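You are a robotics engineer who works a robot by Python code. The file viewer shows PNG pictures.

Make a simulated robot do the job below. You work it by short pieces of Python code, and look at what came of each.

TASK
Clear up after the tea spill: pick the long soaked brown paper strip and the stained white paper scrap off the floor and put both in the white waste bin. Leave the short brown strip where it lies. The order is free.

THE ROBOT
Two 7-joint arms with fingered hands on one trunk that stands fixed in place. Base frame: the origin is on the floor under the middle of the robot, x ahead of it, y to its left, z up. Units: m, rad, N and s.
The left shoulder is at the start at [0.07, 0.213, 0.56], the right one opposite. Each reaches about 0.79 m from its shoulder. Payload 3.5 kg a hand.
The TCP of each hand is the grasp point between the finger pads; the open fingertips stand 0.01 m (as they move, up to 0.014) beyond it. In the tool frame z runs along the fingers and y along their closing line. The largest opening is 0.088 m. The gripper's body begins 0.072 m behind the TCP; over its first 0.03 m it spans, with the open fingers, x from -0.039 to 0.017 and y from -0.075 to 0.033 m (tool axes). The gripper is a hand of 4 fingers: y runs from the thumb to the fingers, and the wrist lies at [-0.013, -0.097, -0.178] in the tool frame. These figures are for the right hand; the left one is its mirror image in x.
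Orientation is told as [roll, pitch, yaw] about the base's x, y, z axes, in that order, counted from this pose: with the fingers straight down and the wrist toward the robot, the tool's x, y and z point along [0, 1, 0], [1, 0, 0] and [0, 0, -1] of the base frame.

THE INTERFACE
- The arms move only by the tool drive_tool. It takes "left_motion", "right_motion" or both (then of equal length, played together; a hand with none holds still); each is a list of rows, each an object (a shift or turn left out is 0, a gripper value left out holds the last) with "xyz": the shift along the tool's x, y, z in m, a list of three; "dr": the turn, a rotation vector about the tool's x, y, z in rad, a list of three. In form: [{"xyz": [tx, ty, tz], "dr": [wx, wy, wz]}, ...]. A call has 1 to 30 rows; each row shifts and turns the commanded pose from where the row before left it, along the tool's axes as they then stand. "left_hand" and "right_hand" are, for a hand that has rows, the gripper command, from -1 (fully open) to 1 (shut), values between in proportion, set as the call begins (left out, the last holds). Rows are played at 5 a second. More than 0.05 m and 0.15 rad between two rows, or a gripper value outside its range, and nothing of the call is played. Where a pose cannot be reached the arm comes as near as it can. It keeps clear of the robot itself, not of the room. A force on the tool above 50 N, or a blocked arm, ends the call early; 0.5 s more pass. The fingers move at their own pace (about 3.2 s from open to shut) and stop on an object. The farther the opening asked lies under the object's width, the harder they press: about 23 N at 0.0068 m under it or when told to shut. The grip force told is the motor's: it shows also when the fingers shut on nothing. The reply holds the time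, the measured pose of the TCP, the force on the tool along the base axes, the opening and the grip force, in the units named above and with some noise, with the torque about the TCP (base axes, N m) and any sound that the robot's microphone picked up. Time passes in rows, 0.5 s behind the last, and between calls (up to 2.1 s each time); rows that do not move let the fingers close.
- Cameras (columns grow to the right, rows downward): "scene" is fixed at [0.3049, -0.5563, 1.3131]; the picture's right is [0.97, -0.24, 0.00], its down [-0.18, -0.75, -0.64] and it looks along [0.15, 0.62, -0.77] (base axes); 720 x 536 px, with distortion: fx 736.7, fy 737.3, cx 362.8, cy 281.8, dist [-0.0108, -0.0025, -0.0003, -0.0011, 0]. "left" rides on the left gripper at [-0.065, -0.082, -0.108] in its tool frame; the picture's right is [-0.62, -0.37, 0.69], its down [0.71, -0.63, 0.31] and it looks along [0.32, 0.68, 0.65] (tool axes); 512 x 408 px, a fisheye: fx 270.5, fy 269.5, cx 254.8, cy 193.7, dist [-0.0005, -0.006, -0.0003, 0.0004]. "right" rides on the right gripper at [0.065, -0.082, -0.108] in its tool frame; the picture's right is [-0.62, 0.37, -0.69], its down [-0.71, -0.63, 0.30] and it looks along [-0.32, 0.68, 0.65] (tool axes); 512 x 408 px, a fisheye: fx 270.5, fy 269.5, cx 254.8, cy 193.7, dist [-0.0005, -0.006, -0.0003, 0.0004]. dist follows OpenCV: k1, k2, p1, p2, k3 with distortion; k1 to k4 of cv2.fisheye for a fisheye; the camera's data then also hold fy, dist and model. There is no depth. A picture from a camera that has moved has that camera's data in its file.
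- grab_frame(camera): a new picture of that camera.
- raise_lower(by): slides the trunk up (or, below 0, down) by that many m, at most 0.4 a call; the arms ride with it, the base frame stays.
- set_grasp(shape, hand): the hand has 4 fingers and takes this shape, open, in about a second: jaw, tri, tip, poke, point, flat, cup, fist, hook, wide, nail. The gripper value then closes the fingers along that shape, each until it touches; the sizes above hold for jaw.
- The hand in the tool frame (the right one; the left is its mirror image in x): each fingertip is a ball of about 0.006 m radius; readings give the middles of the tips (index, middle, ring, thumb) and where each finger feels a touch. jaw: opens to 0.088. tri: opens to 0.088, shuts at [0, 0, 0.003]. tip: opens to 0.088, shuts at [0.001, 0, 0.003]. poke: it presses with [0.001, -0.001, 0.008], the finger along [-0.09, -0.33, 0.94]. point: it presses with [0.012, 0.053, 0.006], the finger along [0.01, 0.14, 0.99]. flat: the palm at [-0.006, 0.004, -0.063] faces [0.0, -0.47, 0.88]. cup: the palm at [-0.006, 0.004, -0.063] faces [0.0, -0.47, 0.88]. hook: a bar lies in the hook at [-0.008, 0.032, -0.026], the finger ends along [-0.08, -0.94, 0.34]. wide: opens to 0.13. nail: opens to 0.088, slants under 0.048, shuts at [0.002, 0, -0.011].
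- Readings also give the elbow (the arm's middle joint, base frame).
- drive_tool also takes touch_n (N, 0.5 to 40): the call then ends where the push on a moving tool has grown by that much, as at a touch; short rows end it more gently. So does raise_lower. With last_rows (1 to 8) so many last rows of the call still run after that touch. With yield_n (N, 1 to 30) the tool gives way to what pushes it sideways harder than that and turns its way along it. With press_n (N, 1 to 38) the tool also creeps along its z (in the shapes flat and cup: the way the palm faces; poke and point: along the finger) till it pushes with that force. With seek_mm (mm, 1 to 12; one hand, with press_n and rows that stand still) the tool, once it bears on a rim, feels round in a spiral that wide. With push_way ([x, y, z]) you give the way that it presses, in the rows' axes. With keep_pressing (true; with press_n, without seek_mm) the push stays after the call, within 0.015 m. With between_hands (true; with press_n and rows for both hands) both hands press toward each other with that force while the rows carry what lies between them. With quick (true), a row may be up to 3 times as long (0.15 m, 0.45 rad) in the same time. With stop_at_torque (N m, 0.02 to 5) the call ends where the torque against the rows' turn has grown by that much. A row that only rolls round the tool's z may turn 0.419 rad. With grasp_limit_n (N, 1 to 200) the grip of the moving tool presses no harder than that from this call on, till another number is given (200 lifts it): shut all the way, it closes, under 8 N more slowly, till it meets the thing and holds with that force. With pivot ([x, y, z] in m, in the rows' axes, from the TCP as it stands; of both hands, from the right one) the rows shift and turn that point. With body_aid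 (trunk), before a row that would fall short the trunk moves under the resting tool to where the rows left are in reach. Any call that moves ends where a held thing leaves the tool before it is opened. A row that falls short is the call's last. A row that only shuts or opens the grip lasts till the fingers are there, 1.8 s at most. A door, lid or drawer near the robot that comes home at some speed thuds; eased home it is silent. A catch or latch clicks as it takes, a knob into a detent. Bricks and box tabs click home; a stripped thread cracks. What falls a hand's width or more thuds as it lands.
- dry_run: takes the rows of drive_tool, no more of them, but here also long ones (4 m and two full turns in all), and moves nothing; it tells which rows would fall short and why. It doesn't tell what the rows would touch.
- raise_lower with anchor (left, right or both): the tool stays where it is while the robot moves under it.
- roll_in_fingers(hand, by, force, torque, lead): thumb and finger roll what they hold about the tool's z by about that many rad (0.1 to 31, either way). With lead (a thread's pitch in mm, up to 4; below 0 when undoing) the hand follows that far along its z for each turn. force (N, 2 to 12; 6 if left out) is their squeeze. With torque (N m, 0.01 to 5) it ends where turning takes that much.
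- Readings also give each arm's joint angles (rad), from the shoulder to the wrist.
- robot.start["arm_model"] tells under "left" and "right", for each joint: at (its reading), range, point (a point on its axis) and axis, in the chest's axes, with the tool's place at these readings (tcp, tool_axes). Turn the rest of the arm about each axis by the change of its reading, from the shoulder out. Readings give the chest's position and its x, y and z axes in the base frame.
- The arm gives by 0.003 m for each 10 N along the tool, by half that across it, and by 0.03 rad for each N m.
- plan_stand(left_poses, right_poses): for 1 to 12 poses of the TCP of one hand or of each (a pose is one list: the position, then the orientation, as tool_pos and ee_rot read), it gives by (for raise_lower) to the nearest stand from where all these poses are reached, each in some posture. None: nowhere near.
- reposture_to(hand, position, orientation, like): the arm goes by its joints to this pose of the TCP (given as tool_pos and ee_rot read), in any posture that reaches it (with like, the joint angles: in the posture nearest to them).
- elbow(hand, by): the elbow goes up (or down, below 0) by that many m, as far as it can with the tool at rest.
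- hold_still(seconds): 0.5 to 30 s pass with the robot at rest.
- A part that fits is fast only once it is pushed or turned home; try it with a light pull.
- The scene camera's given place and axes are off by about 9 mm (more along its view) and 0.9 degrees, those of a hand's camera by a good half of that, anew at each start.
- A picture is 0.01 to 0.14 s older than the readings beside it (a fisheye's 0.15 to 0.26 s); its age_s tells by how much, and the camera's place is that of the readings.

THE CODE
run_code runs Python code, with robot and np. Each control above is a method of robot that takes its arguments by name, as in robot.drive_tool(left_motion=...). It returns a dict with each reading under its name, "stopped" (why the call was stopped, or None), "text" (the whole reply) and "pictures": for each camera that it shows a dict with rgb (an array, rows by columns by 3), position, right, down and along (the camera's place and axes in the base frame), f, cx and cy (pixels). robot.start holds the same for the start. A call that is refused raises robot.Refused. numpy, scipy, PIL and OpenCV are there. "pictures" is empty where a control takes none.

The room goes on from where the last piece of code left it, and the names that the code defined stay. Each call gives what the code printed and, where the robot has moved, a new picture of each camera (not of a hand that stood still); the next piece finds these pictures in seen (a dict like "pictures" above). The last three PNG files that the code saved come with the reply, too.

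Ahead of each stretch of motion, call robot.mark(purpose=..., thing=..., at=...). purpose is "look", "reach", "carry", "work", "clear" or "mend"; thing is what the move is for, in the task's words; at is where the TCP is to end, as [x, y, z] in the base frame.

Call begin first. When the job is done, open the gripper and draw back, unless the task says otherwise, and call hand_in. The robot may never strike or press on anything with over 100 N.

Request:
begin()

```text
The code runs in /workdir/runs/start0.
time: 0.0
left_tool_pos: [0.4692, 0.3056, 0.6407]
left_ee_rot: [-0.001, 0.002, 0.001]
left_ft_force: [0.0, 1.4, 0.5]
left_moment: [0.03, 0.01, -0.02]
left_width: 0.0878
left_finger_force: 0.1
left_shape: jaw
left_fingertips: [[-0.0051, 0.0501, 0.0016], [0.0091, 0.0505, 0.0029], [0.0228, 0.0498, -0.0002], [0.0004, -0.0501, 0.001]]
left_joint angles: [2.964, -0.218, -0.778, 1.742, -0.866, -0.62, 0.119]
left_elbow: [0.1418, 0.1703, 0.8453]
right_tool_pos: [0.5456, -0.1331, 0.5798]
right_ee_rot: [-0.001, 0.003, -0.001]
right_ft_force: [0.1, -0.4, -1.0]
right_moment: [-0.03, 0.0, 0.0]
right_width: 0.0878
right_finger_force: 0.1
right_shape: jaw
right_fingertips: [[0.0058, 0.0494, 0.002], [-0.0086, 0.0501, 0.0034], [-0.023, 0.05, 0.0], [0.0004, -0.05, 0.0009]]
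right_joint angles: [2.892, -0.012, 0.248, 1.702, 0.218, -0.548, 0.051]
right_elbow: [0.1685, -0.2015, 0.8373]
trunk travel left (down, up): [-0.124, 0.716]
chest position: [0.0009, -0.0007, 0.561]
chest axes: [[1.0, -0.0002, -0.0024], [0.0002, 1.0, -0.0003], [0.0024, 0.0003, 1.0]]
at 0 s; pictures: scene, right, left
```

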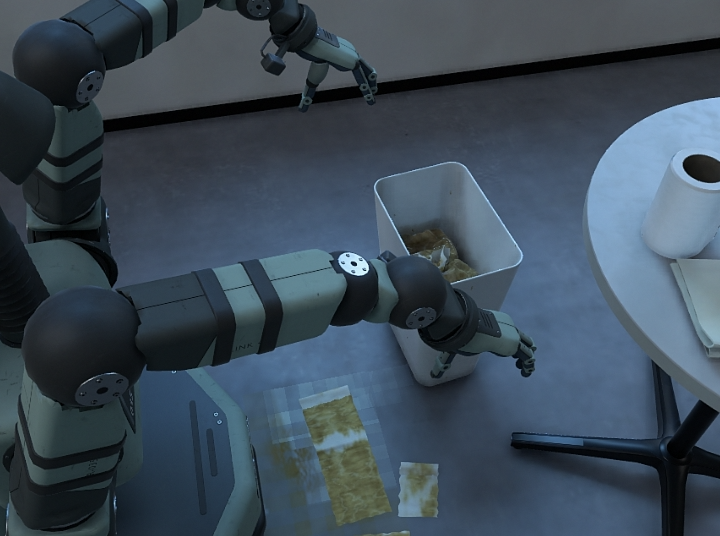

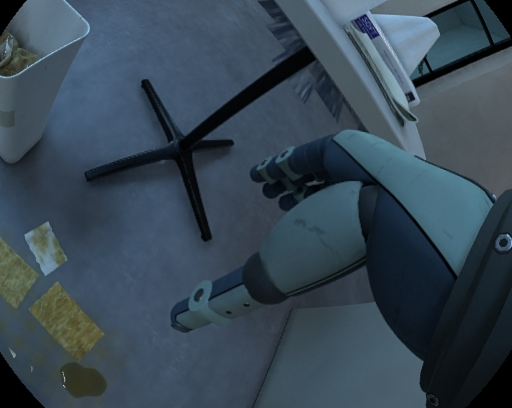

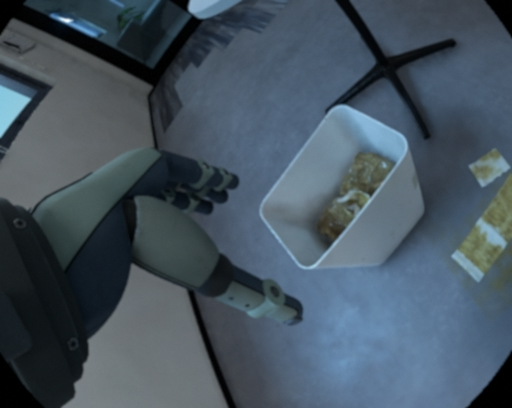

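```python
import cv2
from PIL import Image
S=robot.start
print(S.keys())
P=S['pictures']
for k,v in P.items():
    print(k,{a:(b if a!='rgb' else b.shape) for a,b in v.items()})
print(S['arm_model'])
def up(img,name,box=None,s=3):
    if box: img=img[box[1]:box[3],box[0]:box[2]]
    Image.fromarray(cv2.resize(img,None,fx=s,fy=s,interpolation=cv2.INTER_CUBIC)).save(name)
up(P['scene']['rgb'],'a.png',(230,350,470,536),5)
up(P['right']['rgb'],'b.png',(0,200,200,408),5)
up(P['left']['rgb'],'c.png',(240,80,512,330),4)
```

```text
dict_keys(['stopped', 'text', 'time', 'left_tool_pos', 'left_ee_rot', 'left_ft_force', 'left_moment', 'left_width', 'left_finger_force', 'left_shape', 'left_fingertips', 'left_joint angles', 'left_elbow', 'right_tool_pos', 'right_ee_rot', 'right_ft_force', 'right_moment', 'right_width', 'right_finger_force', 'right_shape', 'right_fingertips', 'right_joint angles', 'right_elbow', 'trunk travel left (down, up)', 'chest position', 'chest axes', 'pictures', 'arm_model'])
scene {'position': array([ 0.3049, -0.5563,  1.3131]), 'right': array([ 0.9712, -0.2383,  0.    ]), 'down': array([-0.1835, -0.7476, -0.6383]), 'along': array([ 0.1521,  0.6199, -0.7698]), 'f': 736.7, 'cx': 362.8, 'cy': 281.8, 'fy': 737.3, 'dist': array([-0.0108, -0.0025, -0.0003, -0.0011,  0.    ]), 'model': 'radial', 'age_s': 0.107, 'rgb': (536, 720, 3)}
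right {'position': array([ 0.4638, -0.0669,  0.6885]), 'right': array([ 0.3695, -0.62  ,  0.6921]), 'down': array([-0.6299, -0.7147, -0.304 ]), 'along': array([ 0.6831, -0.3236, -0.6546]), 'f': 270.5, 'cx': 254.8, 'cy': 193.7, 'fy': 269.5, 'dist': array([-0.0005, -0.006 , -0.0003,  0.0004]), 'model': 'fisheye', 'age_s': 0.167, 'rgb': (408, 512, 3)}
left {'position': array([0.3889, 0.2416, 0.7473]), 'right': array([-0.3689, -0.6198, -0.6926]), 'down': array([-0.6302,  0.7146, -0.3039]), 'along': array([ 0.6833,  0.3244, -0.6541]), 'f': 270.5, 'cx': 254.8, 'cy': 193.7, 'fy': 269.5, 'dist': array([-0.0005, -0.006 , -0.0003,  0.0004]), 'model': 'fisheye', 'age_s': 0.21, 'rgb': (408, 512, 3)}
{'left': {'at': [2.96322, -0.21817, -0.77789, 1.74201, -0.86638, -0.61942, 0.11868], 'range': [[-1.15192, 2.96706], [-0.40143, 2.56563], [-2.56563, 2.56563], [0.03491, 2.51327], [-1.46608, 1.46608], [-2.00713, 2.00713], [-3.00197, 3.00197]], 'point': [[0.0686, 0.1452, 0.0004], [0.0686, 0.2127, 0.0004], [0.0838, 0.1935, 0.0855], [0.1401, 0.1686, 0.2848], [0.3011, 0.3235, 0.2814], [0.3699, 0.3186, 0.2598], [0.4032, 0.3186, 0.216]], 'axis': [[0.0, -1.0, -0.0003], [-0.9846, -0.0001, 0.1751], [-0.1709, 0.2167, -0.9612], [-0.6639, 0.6954, 0.2749], [0.2925, -0.0968, 0.9514], [-0.0944, -0.9929, -0.072], [-0.6049, -0.0002, 0.7963]], 'slides': [False, False, False, False, False, False, False], 'tcp': [0.4675, 0.306, 0.0823], 'tool_axes': [[0.0002, 1.0, 0.0004], [1.0, -0.0002, 0.0039], [0.0039, 0.0004, -1.0]]}, 'right': {'at': [2.89219, -0.01204, 0.24766, 1.701, 0.21747, -0.54734, 0.05131], 'range': [[-1.15192, 2.96706], [-0.40143, 2.56563], [-2.56563, 2.56563], [0.03491, 2.51327], [-1.46608, 1.46608], [-2.00713, 2.00713], [-3.00197, 3.00197]], 'point': [[0.0686, -0.1456, 0.0003], [0.0686, -0.2131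, 0.0003], [0.0903, -0.212, 0.0861], [0.1679, -0.2025, 0.2794], [0.3778, -0.1477, 0.2258], [0.4451, -0.1458, 0.1993], [0.4784, -0.1458, 0.1555]], 'axis': [[0.0, -1.0, -0.0003], [0.9696, 0.0001, -0.2445], [0.2445, 0.0118, 0.9696], [-0.2406, 0.9694, 0.0489], [-0.3643, -0.0435, -0.9303], [0.0408, -0.9987, 0.0307], [0.6049, 0.0002, -0.7963]], 'slides': [False, False, False, False, False, False, False], 'tcp': [0.5427, -0.1331, 0.0219], 'tool_axes': [[0.0001, 1.0, 0.0003], [1.0, -0.0001, 0.0039], [0.0039, 0.0003, -1.0]]}}
at 0 s; pictures: a.png, b.png, c.png
```

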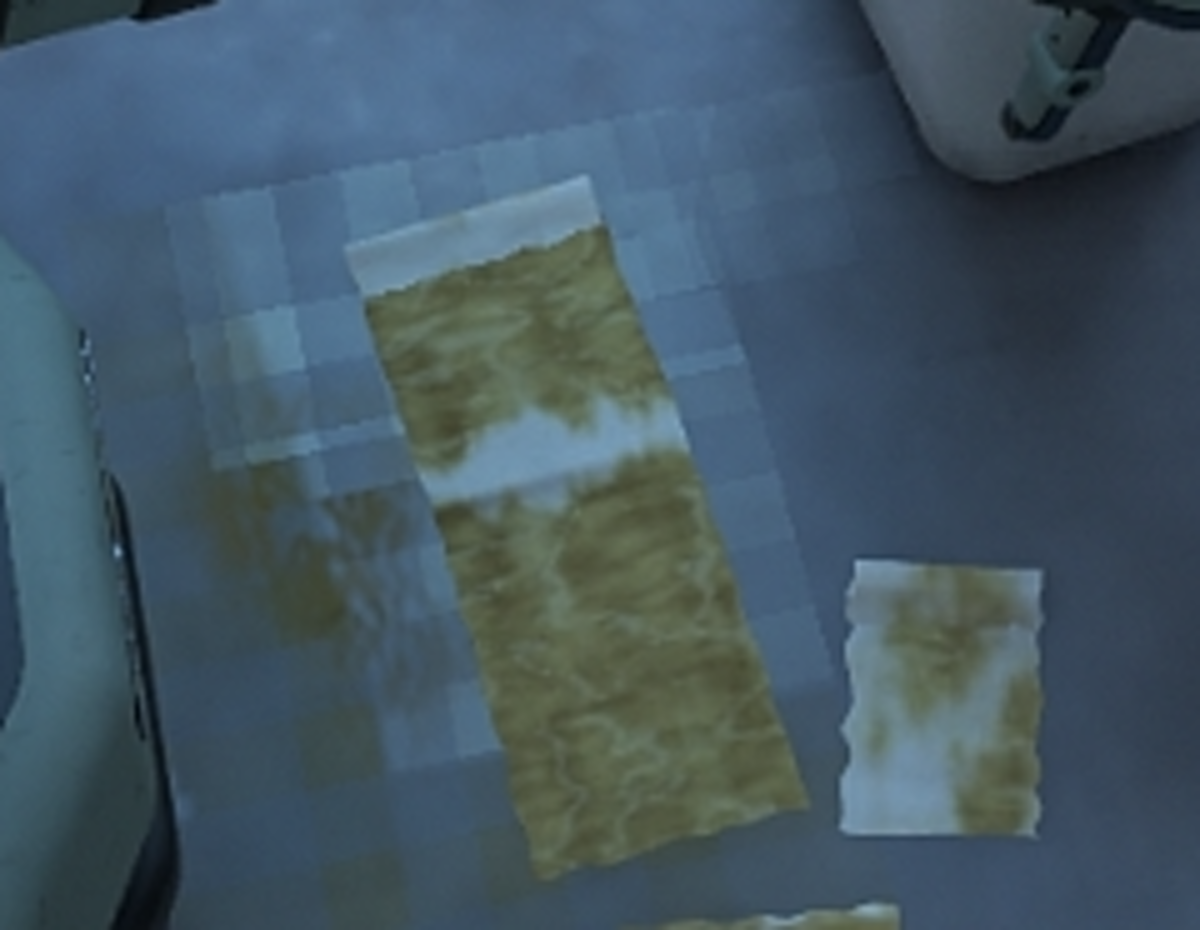

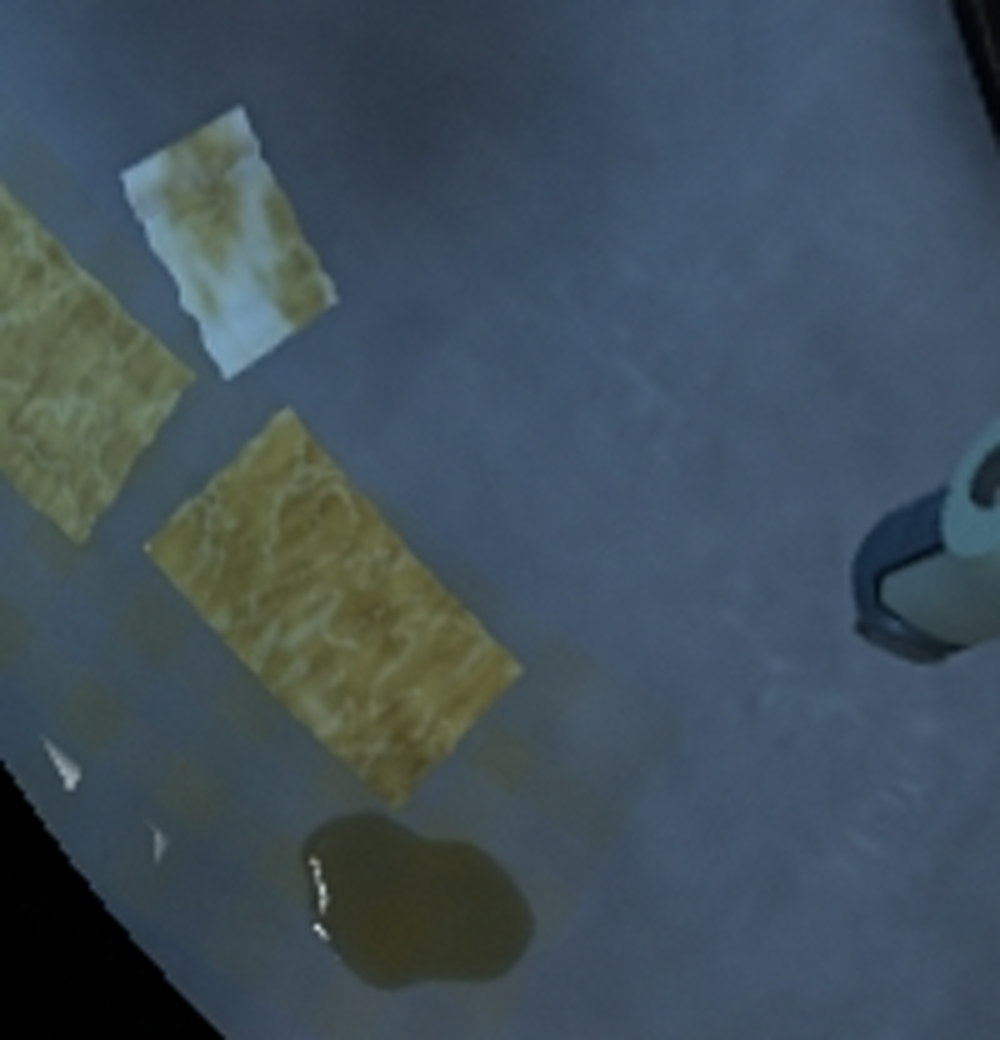

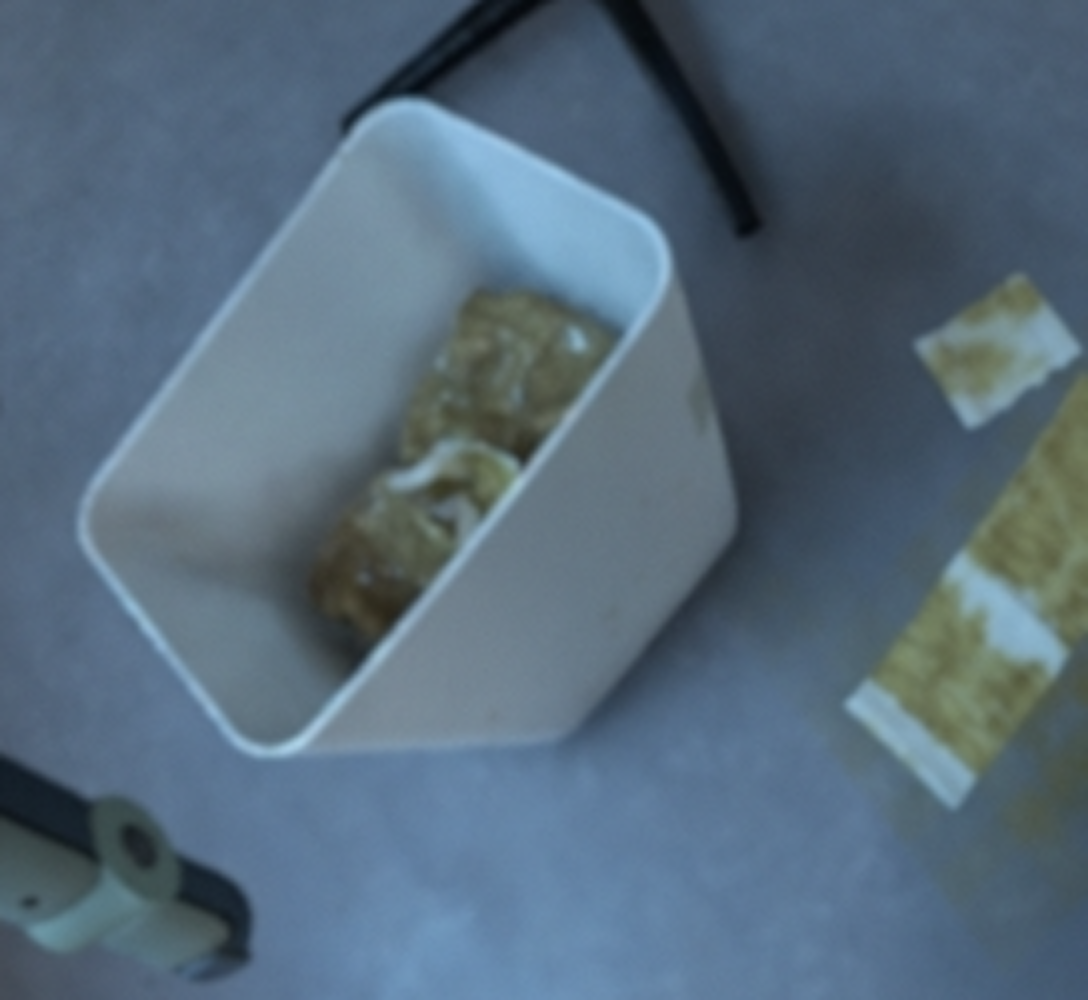

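```python
from scipy.spatial.transform import Rotation as Rot
np.set_printoptions(precision=4,suppress=True)
def K(c): return np.array([[c['f'],0,c['cx']],[0,c['fy'],c['cy']],[0,0,1.]])
def ray(c,u,v):
    p=np.array([[[u,v]]],float)
    if c['model']=='fisheye': n=cv2.fisheye.undistortPoints(p,K(c),np.array(c['dist'],float))[0,0]
    else: n=cv2.undistortPoints(p,K(c),np.array(c['dist'],float))[0,0]
    d=n[0]*np.array(c['right'])+n[1]*np.array(c['down'])+np.array(c['along'])
    return np.array(c['position']),d/np.linalg.norm(d)
def onz(c,u,v,z=0):
    o,d=ray(c,u,v); return o+d*(z-o[2])/d[2]
def proj(c,p):
    q=np.array(p,float)-c['position']; q=np.array([q@c['right'],q@c['down'],q@c['along']])
    if c['model']=='fisheye':
        r=np.hypot(q[0],q[1]); th=np.arctan2(r,q[2]); k=c['dist']
        td=th*(1+k[0]*th**2+k[1]*th**4+k[2]*th**6+k[3]*th**8)
        return np.array([c['cx']+c['f']*td*q[0]/r,c['cy']+c['fy']*td*q[1]/r])
    return cv2.projectPoints(q.reshape(1,1,3),np.zeros(3),np.zeros(3),K(c),np.array(c['dist'],float))[0][0,0]
def tri(rs):
    A=np.zeros((3,3));b=np.zeros(3)
    for o,d in rs:
        M=np.eye(3)-np.outer(d,d);A+=M;b+=M@o
    p=np.linalg.solve(A,b)
    return p,[np.linalg.norm(np.cross(p-o,d)) for o,d in rs]
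sc,rc,lc=P['scene'],P['right'],P['left']
A=lambda x,y:(230+(x+.5)/5-.5,350+(y+.5)/5-.5)
B=lambda x,y:((x+.5)/5-.5,200+(y+.5)/5-.5)
C=lambda x,y:(240+(x+.5)/4-.5,80+(y+.5)/4-.5)
print('long scene')
for p in [(346,247),(587,175),(364,298),(605,225),(435,507),(690,447),(808,805),(540,882)]: print(p,onz(sc,*A(*p)))
print('scrap scene')
for p in [(856,561),(1043,570),(1038,837),(840,832)]: print(p,onz(sc,*A(*p)))
print('short scene',onz(sc,*A(898,905)))
print('right: long');
for p in [(195,375),(82,545)]: print(onz(rc,*B(*p)))
print('scrap')
for p in [(121,176),(242,106),(338,301),(227,380)]: print(onz(rc,*B(*p)))
print('short')
for p in [(288,407),(145,547),(398,808),(523,671)]: print(onz(rc,*B(*p)))
print('left long')
for p in [(955,808),(846,706),(977,778),(868,680),(1068,655),(962,553)]: print(onz(lc,*C(*p)))
print('scrap')
for p in [(971,429),(915,346),(1018,273),(1081,349)]: print(onz(lc,*C(*p)))
print('tri')
for a,c in [((346,247),(955,808)),((587,175),(846,706)),((364,298),(977,778)),((605,225),(868,680)),((435,507),(1068,655)),((690,447),(962,553)),((856,561),(971,429)),((1043,570),(915,346)),((1038,837),(1018,273)),((840,832),(1081,349))]:
    print(tri([ray(sc,*A(*a)),ray(lc,*C(*c))]))
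print('bin')
for a,c in [((376,183),(268,753)),((459,163),(83,525)),((522,260),(405,100))]:
    print(tri([ray(sc,*a),ray(lc,*C(*c))]))
up(sc['rgb'],'a.png',(340,130,600,410),4)
up(sc['rgb'],'b.png',None,2)
up(rc['rgb'],'c.png',None,2)
```

```text
long scene
(346, 247) [0.363 0.23  0.   ]
(587, 175) [0.4665 0.2399 0.    ]
(364, 298) [0.3657 0.2049 0.    ]
(605, 225) [0.4683 0.2148 0.    ]
(435, 507) [0.3752 0.1074 0.    ]
(690, 447) [0.4779 0.1087 0.    ]
(808, 805) [ 0.4848 -0.0432  0.    ]
(540, 882) [ 0.3826 -0.0478  0.    ]
scrap scene
(856, 561) [0.5282 0.0463 0.    ]
(1043, 570) [0.5971 0.0255 0.    ]
(1038, 837) [ 0.5636 -0.0751  0.    ]
(840, 832) [ 0.4936 -0.0559  0.    ]
short scene [ 0.5067 -0.0872  0.    ]
right: long
[ 0.4765 -0.0415  0.    ]
[ 0.3741 -0.0475  0.    ]
scrap
[0.5178 0.0467 0.    ]
[0.5879 0.0266 0.    ]
[ 0.5544 -0.0717  0.    ]
[ 0.4861 -0.0546  0.    ]
short
[ 0.4977 -0.0849  0.    ]
[ 0.3958 -0.0713  0.    ]
[ 0.3721 -0.2363  0.    ]
[ 0.4706 -0.2505  0.    ]
left long
[0.3751 0.2109 0.    ]
[0.4777 0.2237 0.    ]
[0.3788 0.1883 0.    ]
[0.4795 0.2018 0.    ]
[0.3889 0.0929 0.    ]
[0.4904 0.099  0.    ]
scrap
[0.5409 0.033  0.    ]
[0.6104 0.0146 0.    ]
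[ 0.5818 -0.0797  0.    ]
[ 0.5119 -0.0656  0.    ]
tri
(array([0.3687, 0.2127, 0.0275]), [np.float64(0.0069419100147762244), np.float64(0.006941910014776199)])
(array([0.469 , 0.2244, 0.0262]), [np.float64(0.00563620540834561), np.float64(0.005636205408345588)])
(array([0.3719, 0.1907, 0.0233]), [np.float64(0.007267410111742793), np.float64(0.007267410111742797)])
(array([0.4713, 0.203 , 0.0208]), [np.float64(0.005576649343291167), np.float64(0.0055766493432912855)])
(array([0.3816, 0.0972, 0.0191]), [np.float64(0.00738946360043793), np.float64(0.007389463600437911)])
(array([0.4822, 0.1019, 0.0144]), [np.float64(0.00618053110750005), np.float64(0.0061805311075000405)])
(array([0.531 , 0.0383, 0.0191]), [np.float64(0.005908438773346912), np.float64(0.005908438773346888)])
(array([0.5995, 0.0195, 0.0164]), [np.float64(0.005872294039163664), np.float64(0.0058722940391636195)])
(array([ 0.571 , -0.0764,  0.0073]), [np.float64(0.008705314359096349), np.float64(0.008705314359096161)])
(array([ 0.5007, -0.06  ,  0.0129]), [np.float64(0.008912010446668884), np.float64(0.00891201044666899)])
bin
(array([0.5648, 0.4068, 0.3911]), [np.float64(0.0017308324109870888), np.float64(0.0017308324109869822)])
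(array([0.7362, 0.4373, 0.3754]), [np.float64(0.0030804739778484778), np.float64(0.0030804739778485597)])
(array([0.7592, 0.1754, 0.3796]), [np.float64(0.0027309891204998094), np.float64(0.002730989120499648)])
at 0 s; pictures: a.png, b.png, c.png
```

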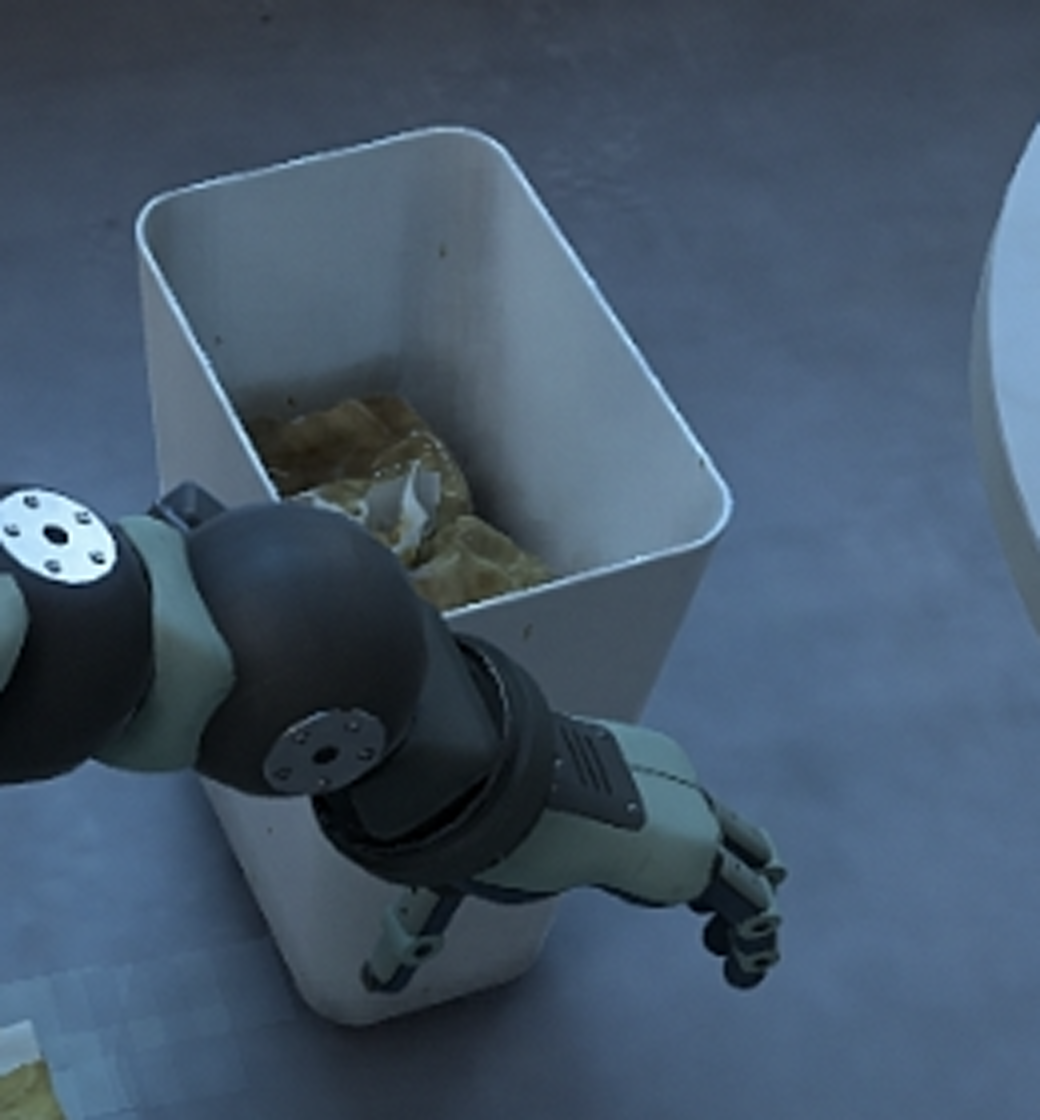

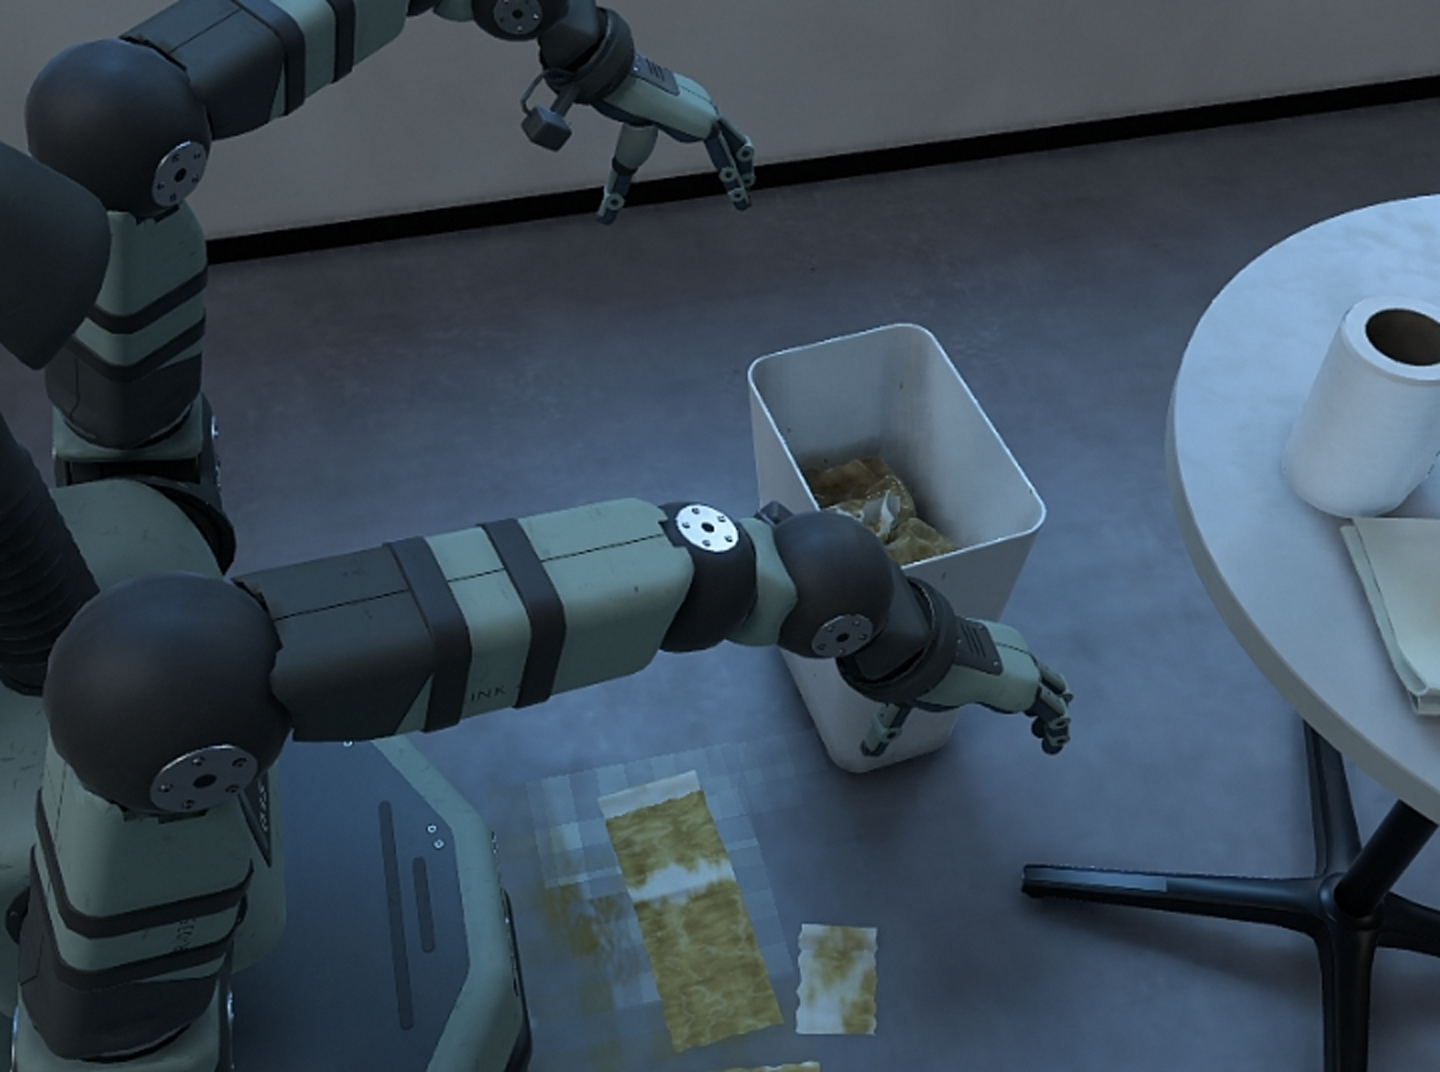

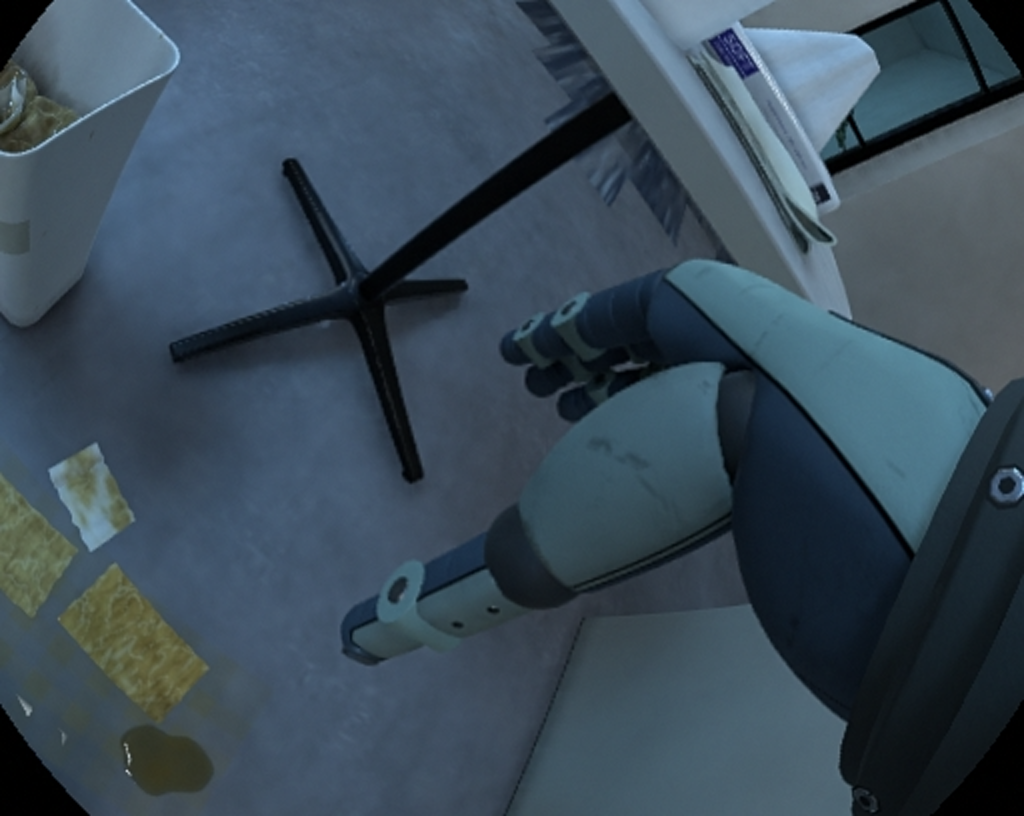

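```python
def avg(cam,n=8):
    fs=[robot.grab_frame(camera=cam) for _ in range(n)]
    cs=[f['pictures'][cam] for f in fs]
    c=dict(cs[-1]); c['rgb']=np.clip(np.mean([x['rgb'].astype(float) for x in cs],0),0,255).astype(np.uint8)
    return c
def enh(img,g=1.6):
    return np.clip(img.astype(float)*g*np.array([1.25,1,0.85]),0,255).astype(np.uint8)
sc=avg('scene'); rc=avg('right'); lc=avg('left')
up(enh(sc['rgb']),'a.png',(280,370,460,536),6)
up(enh(rc['rgb']),'b.png',(0,205,120,325),8)
up(enh(lc['rgb'],1.3),'c.png',(430,135,512,295),7)
print('post',tri([ray(sc,674,448),ray(rc,181,147)]))
print('foot',tri([ray(sc,513,440),ray(rc,87,176)]))
pts=[(720,97),(660,111),(620,135),(596,168),(586,210),(593,260),(620,308),(660,346),(720,383)]
for z in (0.5,0.55,0.6,0.65,0.7,0.75):
    Q=np.array([onz(sc,*p,z)[:2] for p in pts])
    s=np.linalg.lstsq(np.c_[2*Q,np.ones(len(Q))],(Q**2).sum(1),rcond=None)[0]
    print(z,s[:2],np.sqrt(s[2]+s[:2]@s[:2]))
print('bin near corner',tri([ray(rc,8,77),ray(lc,*C(660,232))]))
print('bin far-right corner',tri([ray(rc,88,29),ray(lc,*C(405,100)),ray(sc,521,262)]))
print('bin bottom',onz(sc,428,386),onz(sc,472,373),onz(rc,11,163),onz(lc,*C(737,525)),onz(lc,*C(565,740)))
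def Rm(e): return Rot.from_euler('xyz',e).as_matrix()@np.array([[0,1,0],[1,0,0],[0,0,-1.]])
for h in ('left','right'):
    R=Rm(S[h+'_ee_rot'])
    for t in S[h+'_fingertips']:
        print(h,proj(sc,np.array(S[h+'_tool_pos'])+R@np.array(t)))
```

```text
post (array([ 1.0168, -0.0803,  0.0591]), [np.float64(0.004996856303221881), np.float64(0.004996856303221851)])
foot (array([ 0.7567,  0.0427, -0.0128]), [np.float64(0.002863529635691762), np.float64(0.002863529635691735)])
0.5 [1.1568 0.016 ] 0.35002064599008353
0.55 [ 1.1044 -0.0192] 0.32849680845533463
0.6 [ 1.052  -0.0544] 0.30697297092058856
0.65 [ 0.9996 -0.0895] 0.28544913338583866
0.7 [ 0.9473 -0.1247] 0.2639252958510896
0.75 [ 0.8949 -0.1599] 0.2424014583163377
bin near corner (array([0.5911, 0.1585, 0.3894]), [np.float64(0.007608849953315155), np.float64(0.0076088499533148715)])
bin far-right corner (array([0.7526, 0.1774, 0.3804]), [np.float64(0.009255707447315801), np.float64(0.002817507169103559), np.float64(0.007038043168949525)])
bin bottom [0.6288 0.1965 0.    ] [0.728  0.2048 0.    ] [0.6072 0.2041 0.    ] [0.6235 0.1962 0.    ] [ 0.5985  0.386  -0.    ]
left [365.5046 111.8575]
left [363.4475 106.7552]
left [360.7907  99.6118]
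left [297.6759 119.3775]
right [513.5364 362.0828]
right [518.3332 372.5667]
right [523.2741 381.1756]
right [435.1826 382.2814]
at 0 s; pictures: a.png, b.png, c.png
```

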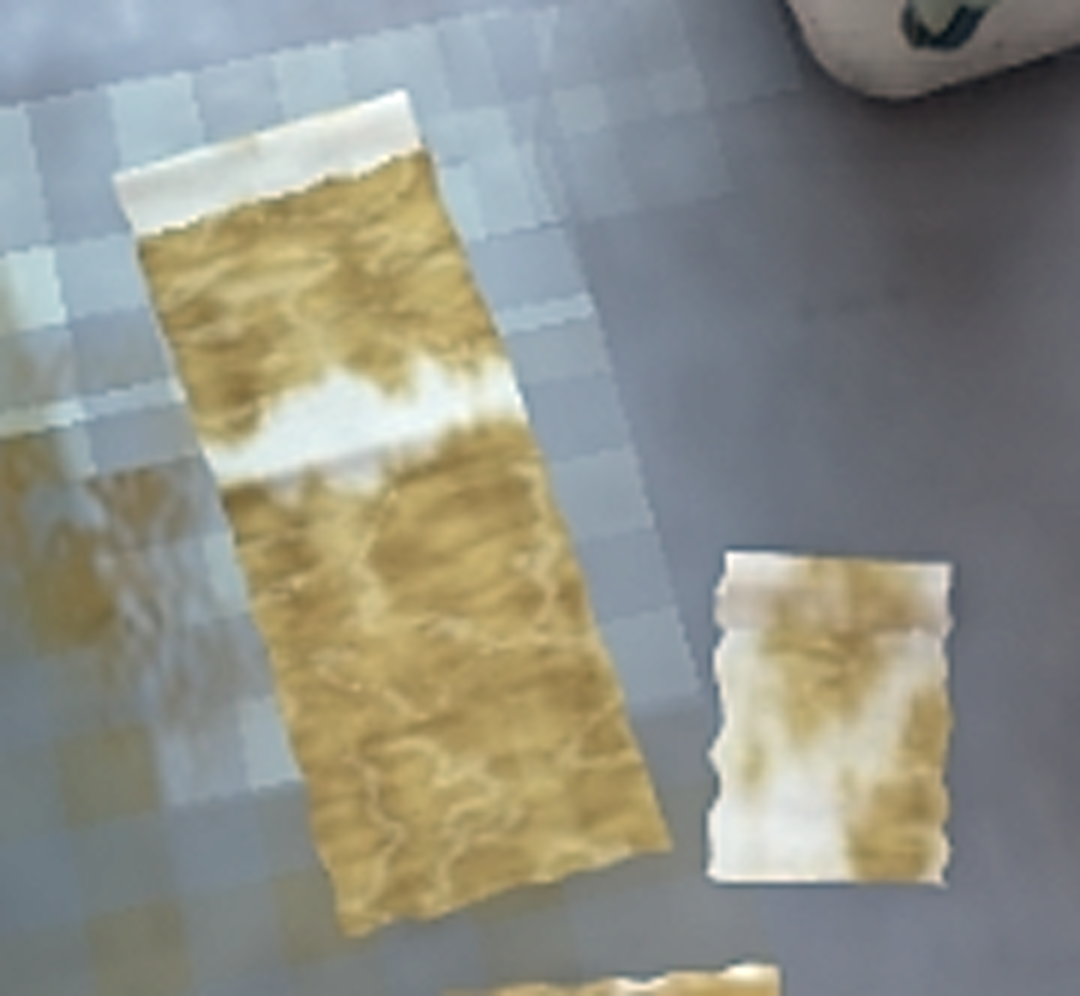

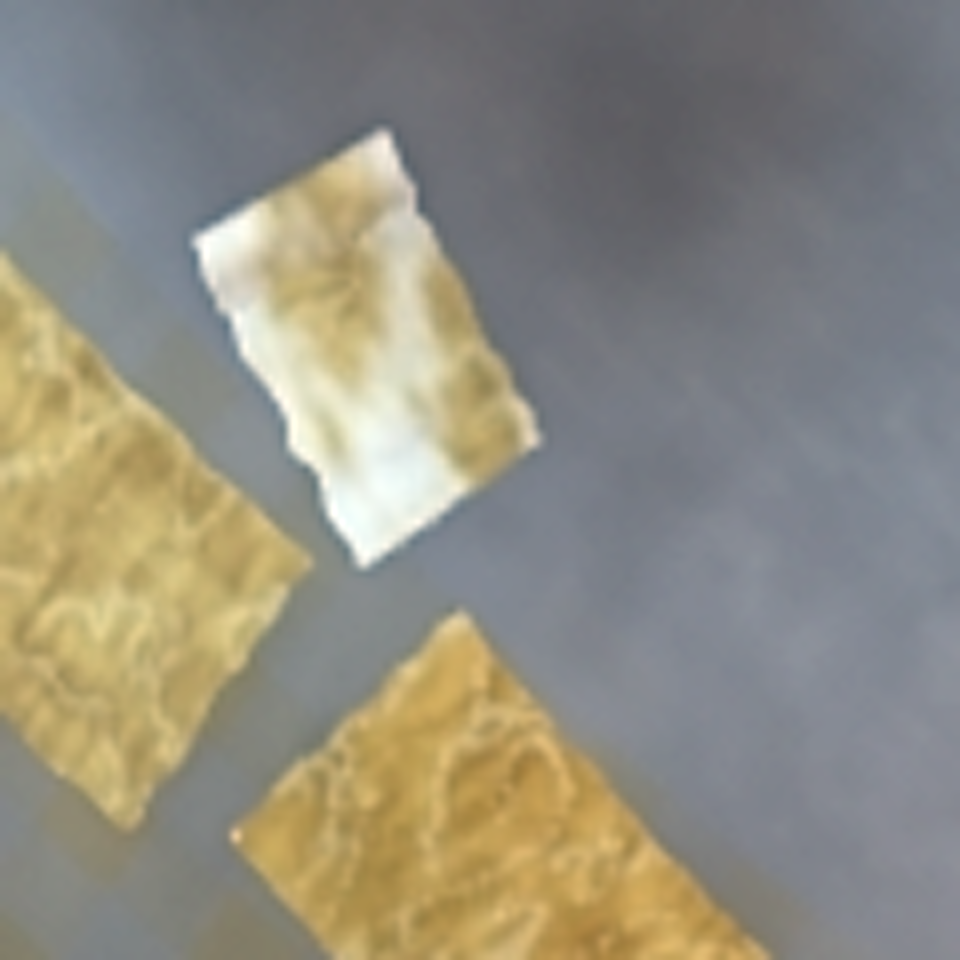

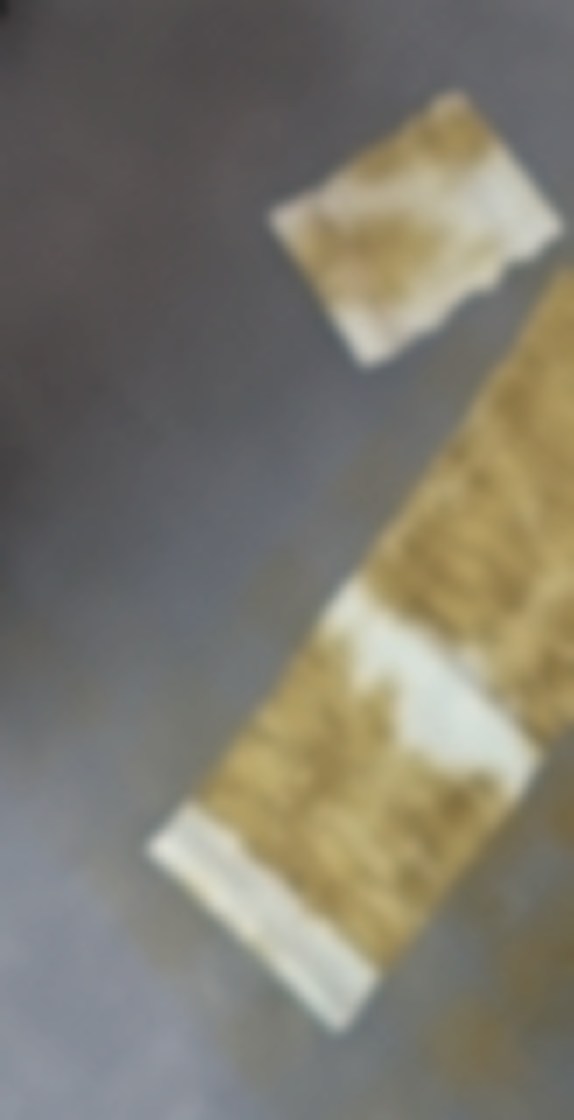

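```python
from scipy.optimize import least_squares
up(enh(sc['rgb'],2),'a.png',(285,50,395,125),8)
up(enh(sc['rgb'],2),'b.png',(420,320,550,390),8)
im=enh(rc['rgb']).copy(); im2=enh(lc['rgb']).copy()
im=cv2.resize(im,None,fx=2,fy=2); im2=cv2.resize(im2,None,fx=2,fy=2)
for h,c,i in (('left',lc,im2),('right',rc,im)):
    R=Rm(S[h+'_ee_rot'])
    for t in S[h+'_fingertips']:
        p=proj(c,np.array(S[h+'_tool_pos'])+R@np.array(t)); print(h,p)
        cv2.circle(i,tuple(int(x) for x in p*2+.5),3,(255,0,0),-1)
Image.fromarray(np.hstack([im[250:750,250:750],im2[250:750,250:750]])).save('c.png')
```

```text
left [240.2647 182.9643]
left [229.019  198.2957]
left [214.545  211.5237]
left [306.2415 324.1127]
right [268.5297 185.2013]
right [279.8691 200.2063]
right [295.2638 213.1697]
right [204.8971 322.5886]
at 0 s; pictures: a.png, b.png, c.png
```

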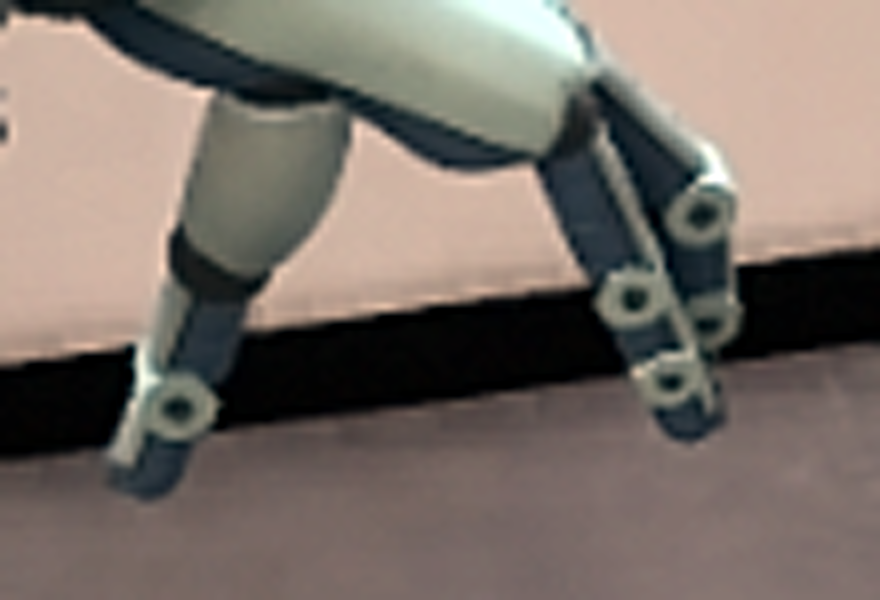

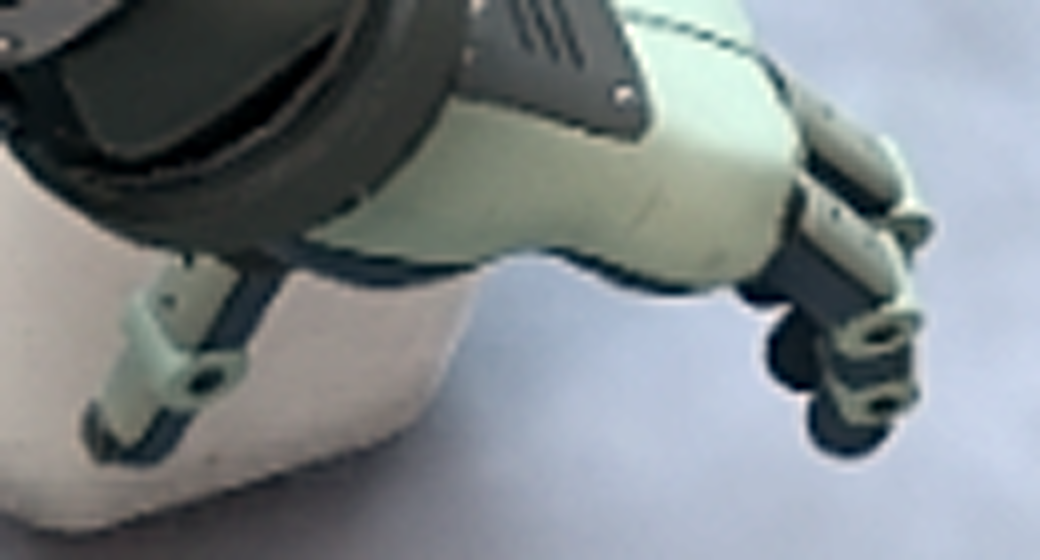

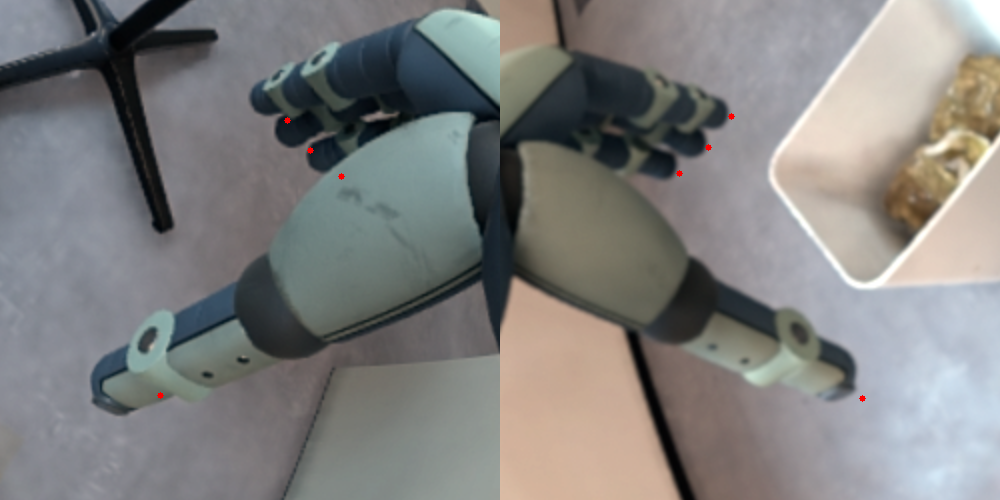

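```python
def corr(c,x):
    c=dict(c); M=np.array([c['right'],c['down'],c['along']]).T
    c['position']=np.array(c['position'])+M@x[:3]
    M=M@Rot.from_rotvec(x[3:6]).as_matrix()
    c['right'],c['down'],c['along']=M.T
    return c
def Z(x0,y0,s): return lambda x,y:(x0+(x+.5)/s-.5,y0+(y+.5)/s-.5)
tips={h:[np.array(S[h+'_tool_pos'])+Rm(S[h+'_ee_rot'])@np.array(t) for t in S[h+'_fingertips']] for h in ('left','right')}
a1=Z(285,50,8);a2=Z(420,320,8);h1=Z(125,125,2)
known=[(0,tips['left'][0],a1(690,410)),(0,tips['left'][3],a1(148,468)),(0,tips['right'][3],a2(128,425)),(0,tips['right'][2],a2(848,418)),(0,tips['right'][1],a2(806,352)),
(1,tips['right'][0],h1(268,97)),(1,tips['right'][1],h1(292,129)),(1,tips['right'][2],h1(323,155)),(1,tips['right'][3],h1(120,383)),
(2,tips['left'][0],h1(212,113)),(2,tips['left'][1],h1(190,141)),(2,tips['left'][2],h1(161,164)),(2,tips['left'][3],h1(332,374))]
s6=Z(280,370,6);r8=Z(0,205,8);l7=Z(430,135,7)
unk={'L_nr':({0:s6(672,848),1:r8(315,562)},0.002),'L_nl':({0:s6(346,938),1:r8(130,833)},0.002),
'S_nl':({0:s6(708,881),1:r8(362,571),2:l7(566,228)},0.003),'S_nr':({0:s6(947,886),1:r8(542,441),2:l7(455,88)},0.003),
'S_fl':({0:s6(727,551),1:r8(192,240),2:l7(368,369)},None),'S_fr':({0:s6(952,564),1:r8(388,127),2:l7(268,219)},None),
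'L_fl':({0:s6(114,177),2:l7(341,1034)},None),'L_fr':({0:s6(405,89),2:l7(146,850)},None),
'L_wl':({0:s6(136,239),2:l7(381,975)},None),'L_wr':({0:s6(426,150),2:l7(190,802)},None),
'L_ml':({0:s6(220,487),2:l7(542,753)},None),'L_mr':({0:s6(528,420),2:l7(355,577)},None),
'sh':({0:s6(778,966),1:r8(462,610)},0.002),
'bin_fr':({0:(521,262),1:(88,29),2:C(405,100)},None),'bin_nr':({1:(8,77),2:C(660,232)},None),'bin_nl':({0:(376,183),2:C(268,753)},None),'bin_fl':({0:(459,163),2:C(83,525)},None)}
cams=[sc,rc,lc]; names=list(unk)
x0=np.r_[np.zeros(18),np.concatenate([tri([ray(cams[i],*p) for i,p in unk[n][0].items()])[0] for n in names])]
def res(x):
    cs=[corr(c,x[6*i:6*i+6]) for i,c in enumerate(cams)]
    r=list(x[:3]/0.007)+list(x[3:6]/0.011)
    for i in (1,2): r+=list(x[6*i:6*i+3]/0.004)+list(x[6*i+3:6*i+6]/0.007)
    for i,p,uv in known: r+=list((proj(cs[i],p)-uv)/(1.0 if i==0 else 1.5))
    for j,n in enumerate(names):
        p=x[18+3*j:21+3*j]
        for i,uv in unk[n][0].items(): r+=list((proj(cs[i],p)-uv)/(3 if 'bin' in n else 0.5))
        if unk[n][1] is not None: r.append((p[2]-unk[n][1])/0.002)
    return np.array(r)
o=least_squares(res,x0); X=o.x
print(np.sqrt(np.mean(o.fun**2)),np.abs(o.fun).max()); print(X[:18].reshape(3,6))
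for j,n in enumerate(names): print(n,X[18+3*j:21+3*j])
CX={'scene':X[:6],'right':X[6:12],'left':X[12:18]}
```

```text
0.550951797546424 2.1400114048533085
[[ 0.0002  0.0086  0.0036 -0.0055 -0.0036 -0.014 ]
 [ 0.0057  0.007   0.0086 -0.0022  0.0078 -0.0044]
 [ 0.005   0.0019 -0.0084 -0.0031  0.0124  0.0051]]
L_nr [ 0.4822 -0.0598  0.0022]
L_nl [ 0.38   -0.0648  0.002 ]
S_nl [ 0.4903 -0.0725  0.003 ]
S_nr [ 0.5605 -0.0896  0.0023]
S_fl [0.5222 0.0286 0.0065]
S_fr [0.5916 0.0088 0.0055]
L_fl [0.3565 0.2056 0.0068]
L_fr [0.4598 0.2177 0.0063]
L_wl [0.3603 0.1812 0.0059]
L_wr [0.4615 0.1937 0.0046]
L_ml [0.3707 0.0847 0.0097]
L_mr [0.4726 0.0898 0.0014]
sh [ 0.5039 -0.1021  0.0021]
bin_fr [0.7496 0.167  0.3729]
bin_nr [0.593  0.1486 0.3733]
bin_nl [0.5593 0.4078 0.3712]
bin_fl [0.7272 0.4316 0.3655]
at 0 s; pictures: none, as the robot has not moved
```

```python
from scipy.spatial.transform import Slerp
from scipy.interpolate import PchipInterpolator
last=S
def pose(h,r=None):
    r=r or last
    return np.array(r[h+'_tool_pos']),Rm(r[h+'_ee_rot'])
def rows_from(ps,Rs):
    return [{'xyz':(Rs[i].T@(ps[i+1]-ps[i])).tolist(),'dr':Rot.from_matrix(Rs[i].T@Rs[i+1]).as_rotvec().tolist()} for i in range(len(ps)-1)]
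R0=Rm([0,0,0])
def path(h,wps,step=0.04,astep=0.12,start=None,ease=True,n=None):
    p0,Ra=start or pose(h)
    W=np.array([np.r_[p0,Rot.from_matrix(Ra@R0.T).as_euler('xyz')]]+[np.r_[p,e] for p,e in wps])
    d=np.maximum(np.linalg.norm(np.diff(W[:,:3],axis=0),axis=1)/step,np.linalg.norm(np.diff(W[:,3:],axis=0),axis=1)/astep)
    t=np.r_[0,np.cumsum(d)]; f=PchipInterpolator(t,W)
    n=n or int(np.ceil(t[-1]))+(2 if ease else 0)
    w=np.ones(n)
    if ease and n>=4: w[0]=w[-1]=0.33; w[1]=w[-2]=0.7
    Q=f(np.r_[0,np.cumsum(w)]/w.sum()*t[-1])
    return rows_from(Q[:,:3],[Rm(e) for e in Q[:,3:]])
def show(r,h):
    global last; last=r
    print('\n'.join(l for l in r['text'].split('\n') if not l.startswith('left_' if h=='right' else 'right_')))
yL=np.radians(94.8-180); yR=np.radians(72.5)
print(robot.plan_stand(left_poses=[[0.419,0.09,0.004,0,0,yL],[0.45,0.17,0.54,0,0,-1.0],[0.657,0.29,0.55,0,0,-1.3],[0.657,0.29,0.42,0,0,-1.3]])['text'])
print(robot.plan_stand(right_poses=[[0.541,-0.031,0.0,0,0,yR]])['text'])
print(robot.plan_stand(right_poses=[[0.541,-0.031,0.0,0,0,yR],[0.66,0.24,0.43,0,-0.7,0.7]])['text'])
def longrows(h,wps):
    p,R=pose(h); return rows_from([p]+[np.array(w[0]) for w in wps],[R]+[Rm(w[1]) for w in wps])
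print(robot.dry_run(left_motion=longrows('left',[([0.419,0.09,0.1],[0,0,yL]),([0.419,0.09,0.0],[0,0,yL]),([0.419,0.09,0.2],[0,0,yL]),([0.48,0.17,0.54],[0,0,yL]),([0.657,0.29,0.55],[0,0,yL]),([0.657,0.29,0.42],[0,0,yL])]))['text'])
print(robot.dry_run(right_motion=longrows('right',[([0.541,-0.031,0.1],[0,0,yR]),([0.541,-0.031,0.0],[0,0,yR]),([0.541,-0.031,0.2],[0,0,yR]),([0.56,0.05,0.47],[0,-0.4,0.9]),([0.66,0.24,0.46],[0,-0.7,0.7]),([0.66,0.24,0.42],[0,-0.7,0.7])]))['text'])
```

```text
by: None
by: -0.1
by: -0.1
left hand would fall short: row 5, 6 (row 5: the arm would meet the robot's body; short by 0.105 m and 0.0 rad; no clear posture reaches the last pose from here; it does with the tool turned by [0.401, -0.332, 0.0] rad about the base axes; with body_aid the robot looks for a place from which the rows are in reach)
left fingertips at the last pose, as now bent (base frame): [[0.657, 0.241, 0.418], [0.671, 0.242, 0.417], [0.685, 0.243, 0.42], [0.654, 0.34, 0.419]]
right hand would fall short: row 2 (row 2: the arm is stretched; short by 0.012 m and 0.0 rad; another posture of the arm reaches the last pose; with body_aid the robot looks for a place from which the rows are in reach)
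right fingertips at the last pose, as now bent (base frame): [[0.686, 0.269, 0.451], [0.696, 0.259, 0.451], [0.703, 0.248, 0.453], [0.631, 0.216, 0.388]]
at 0 s; pictures: scene
```

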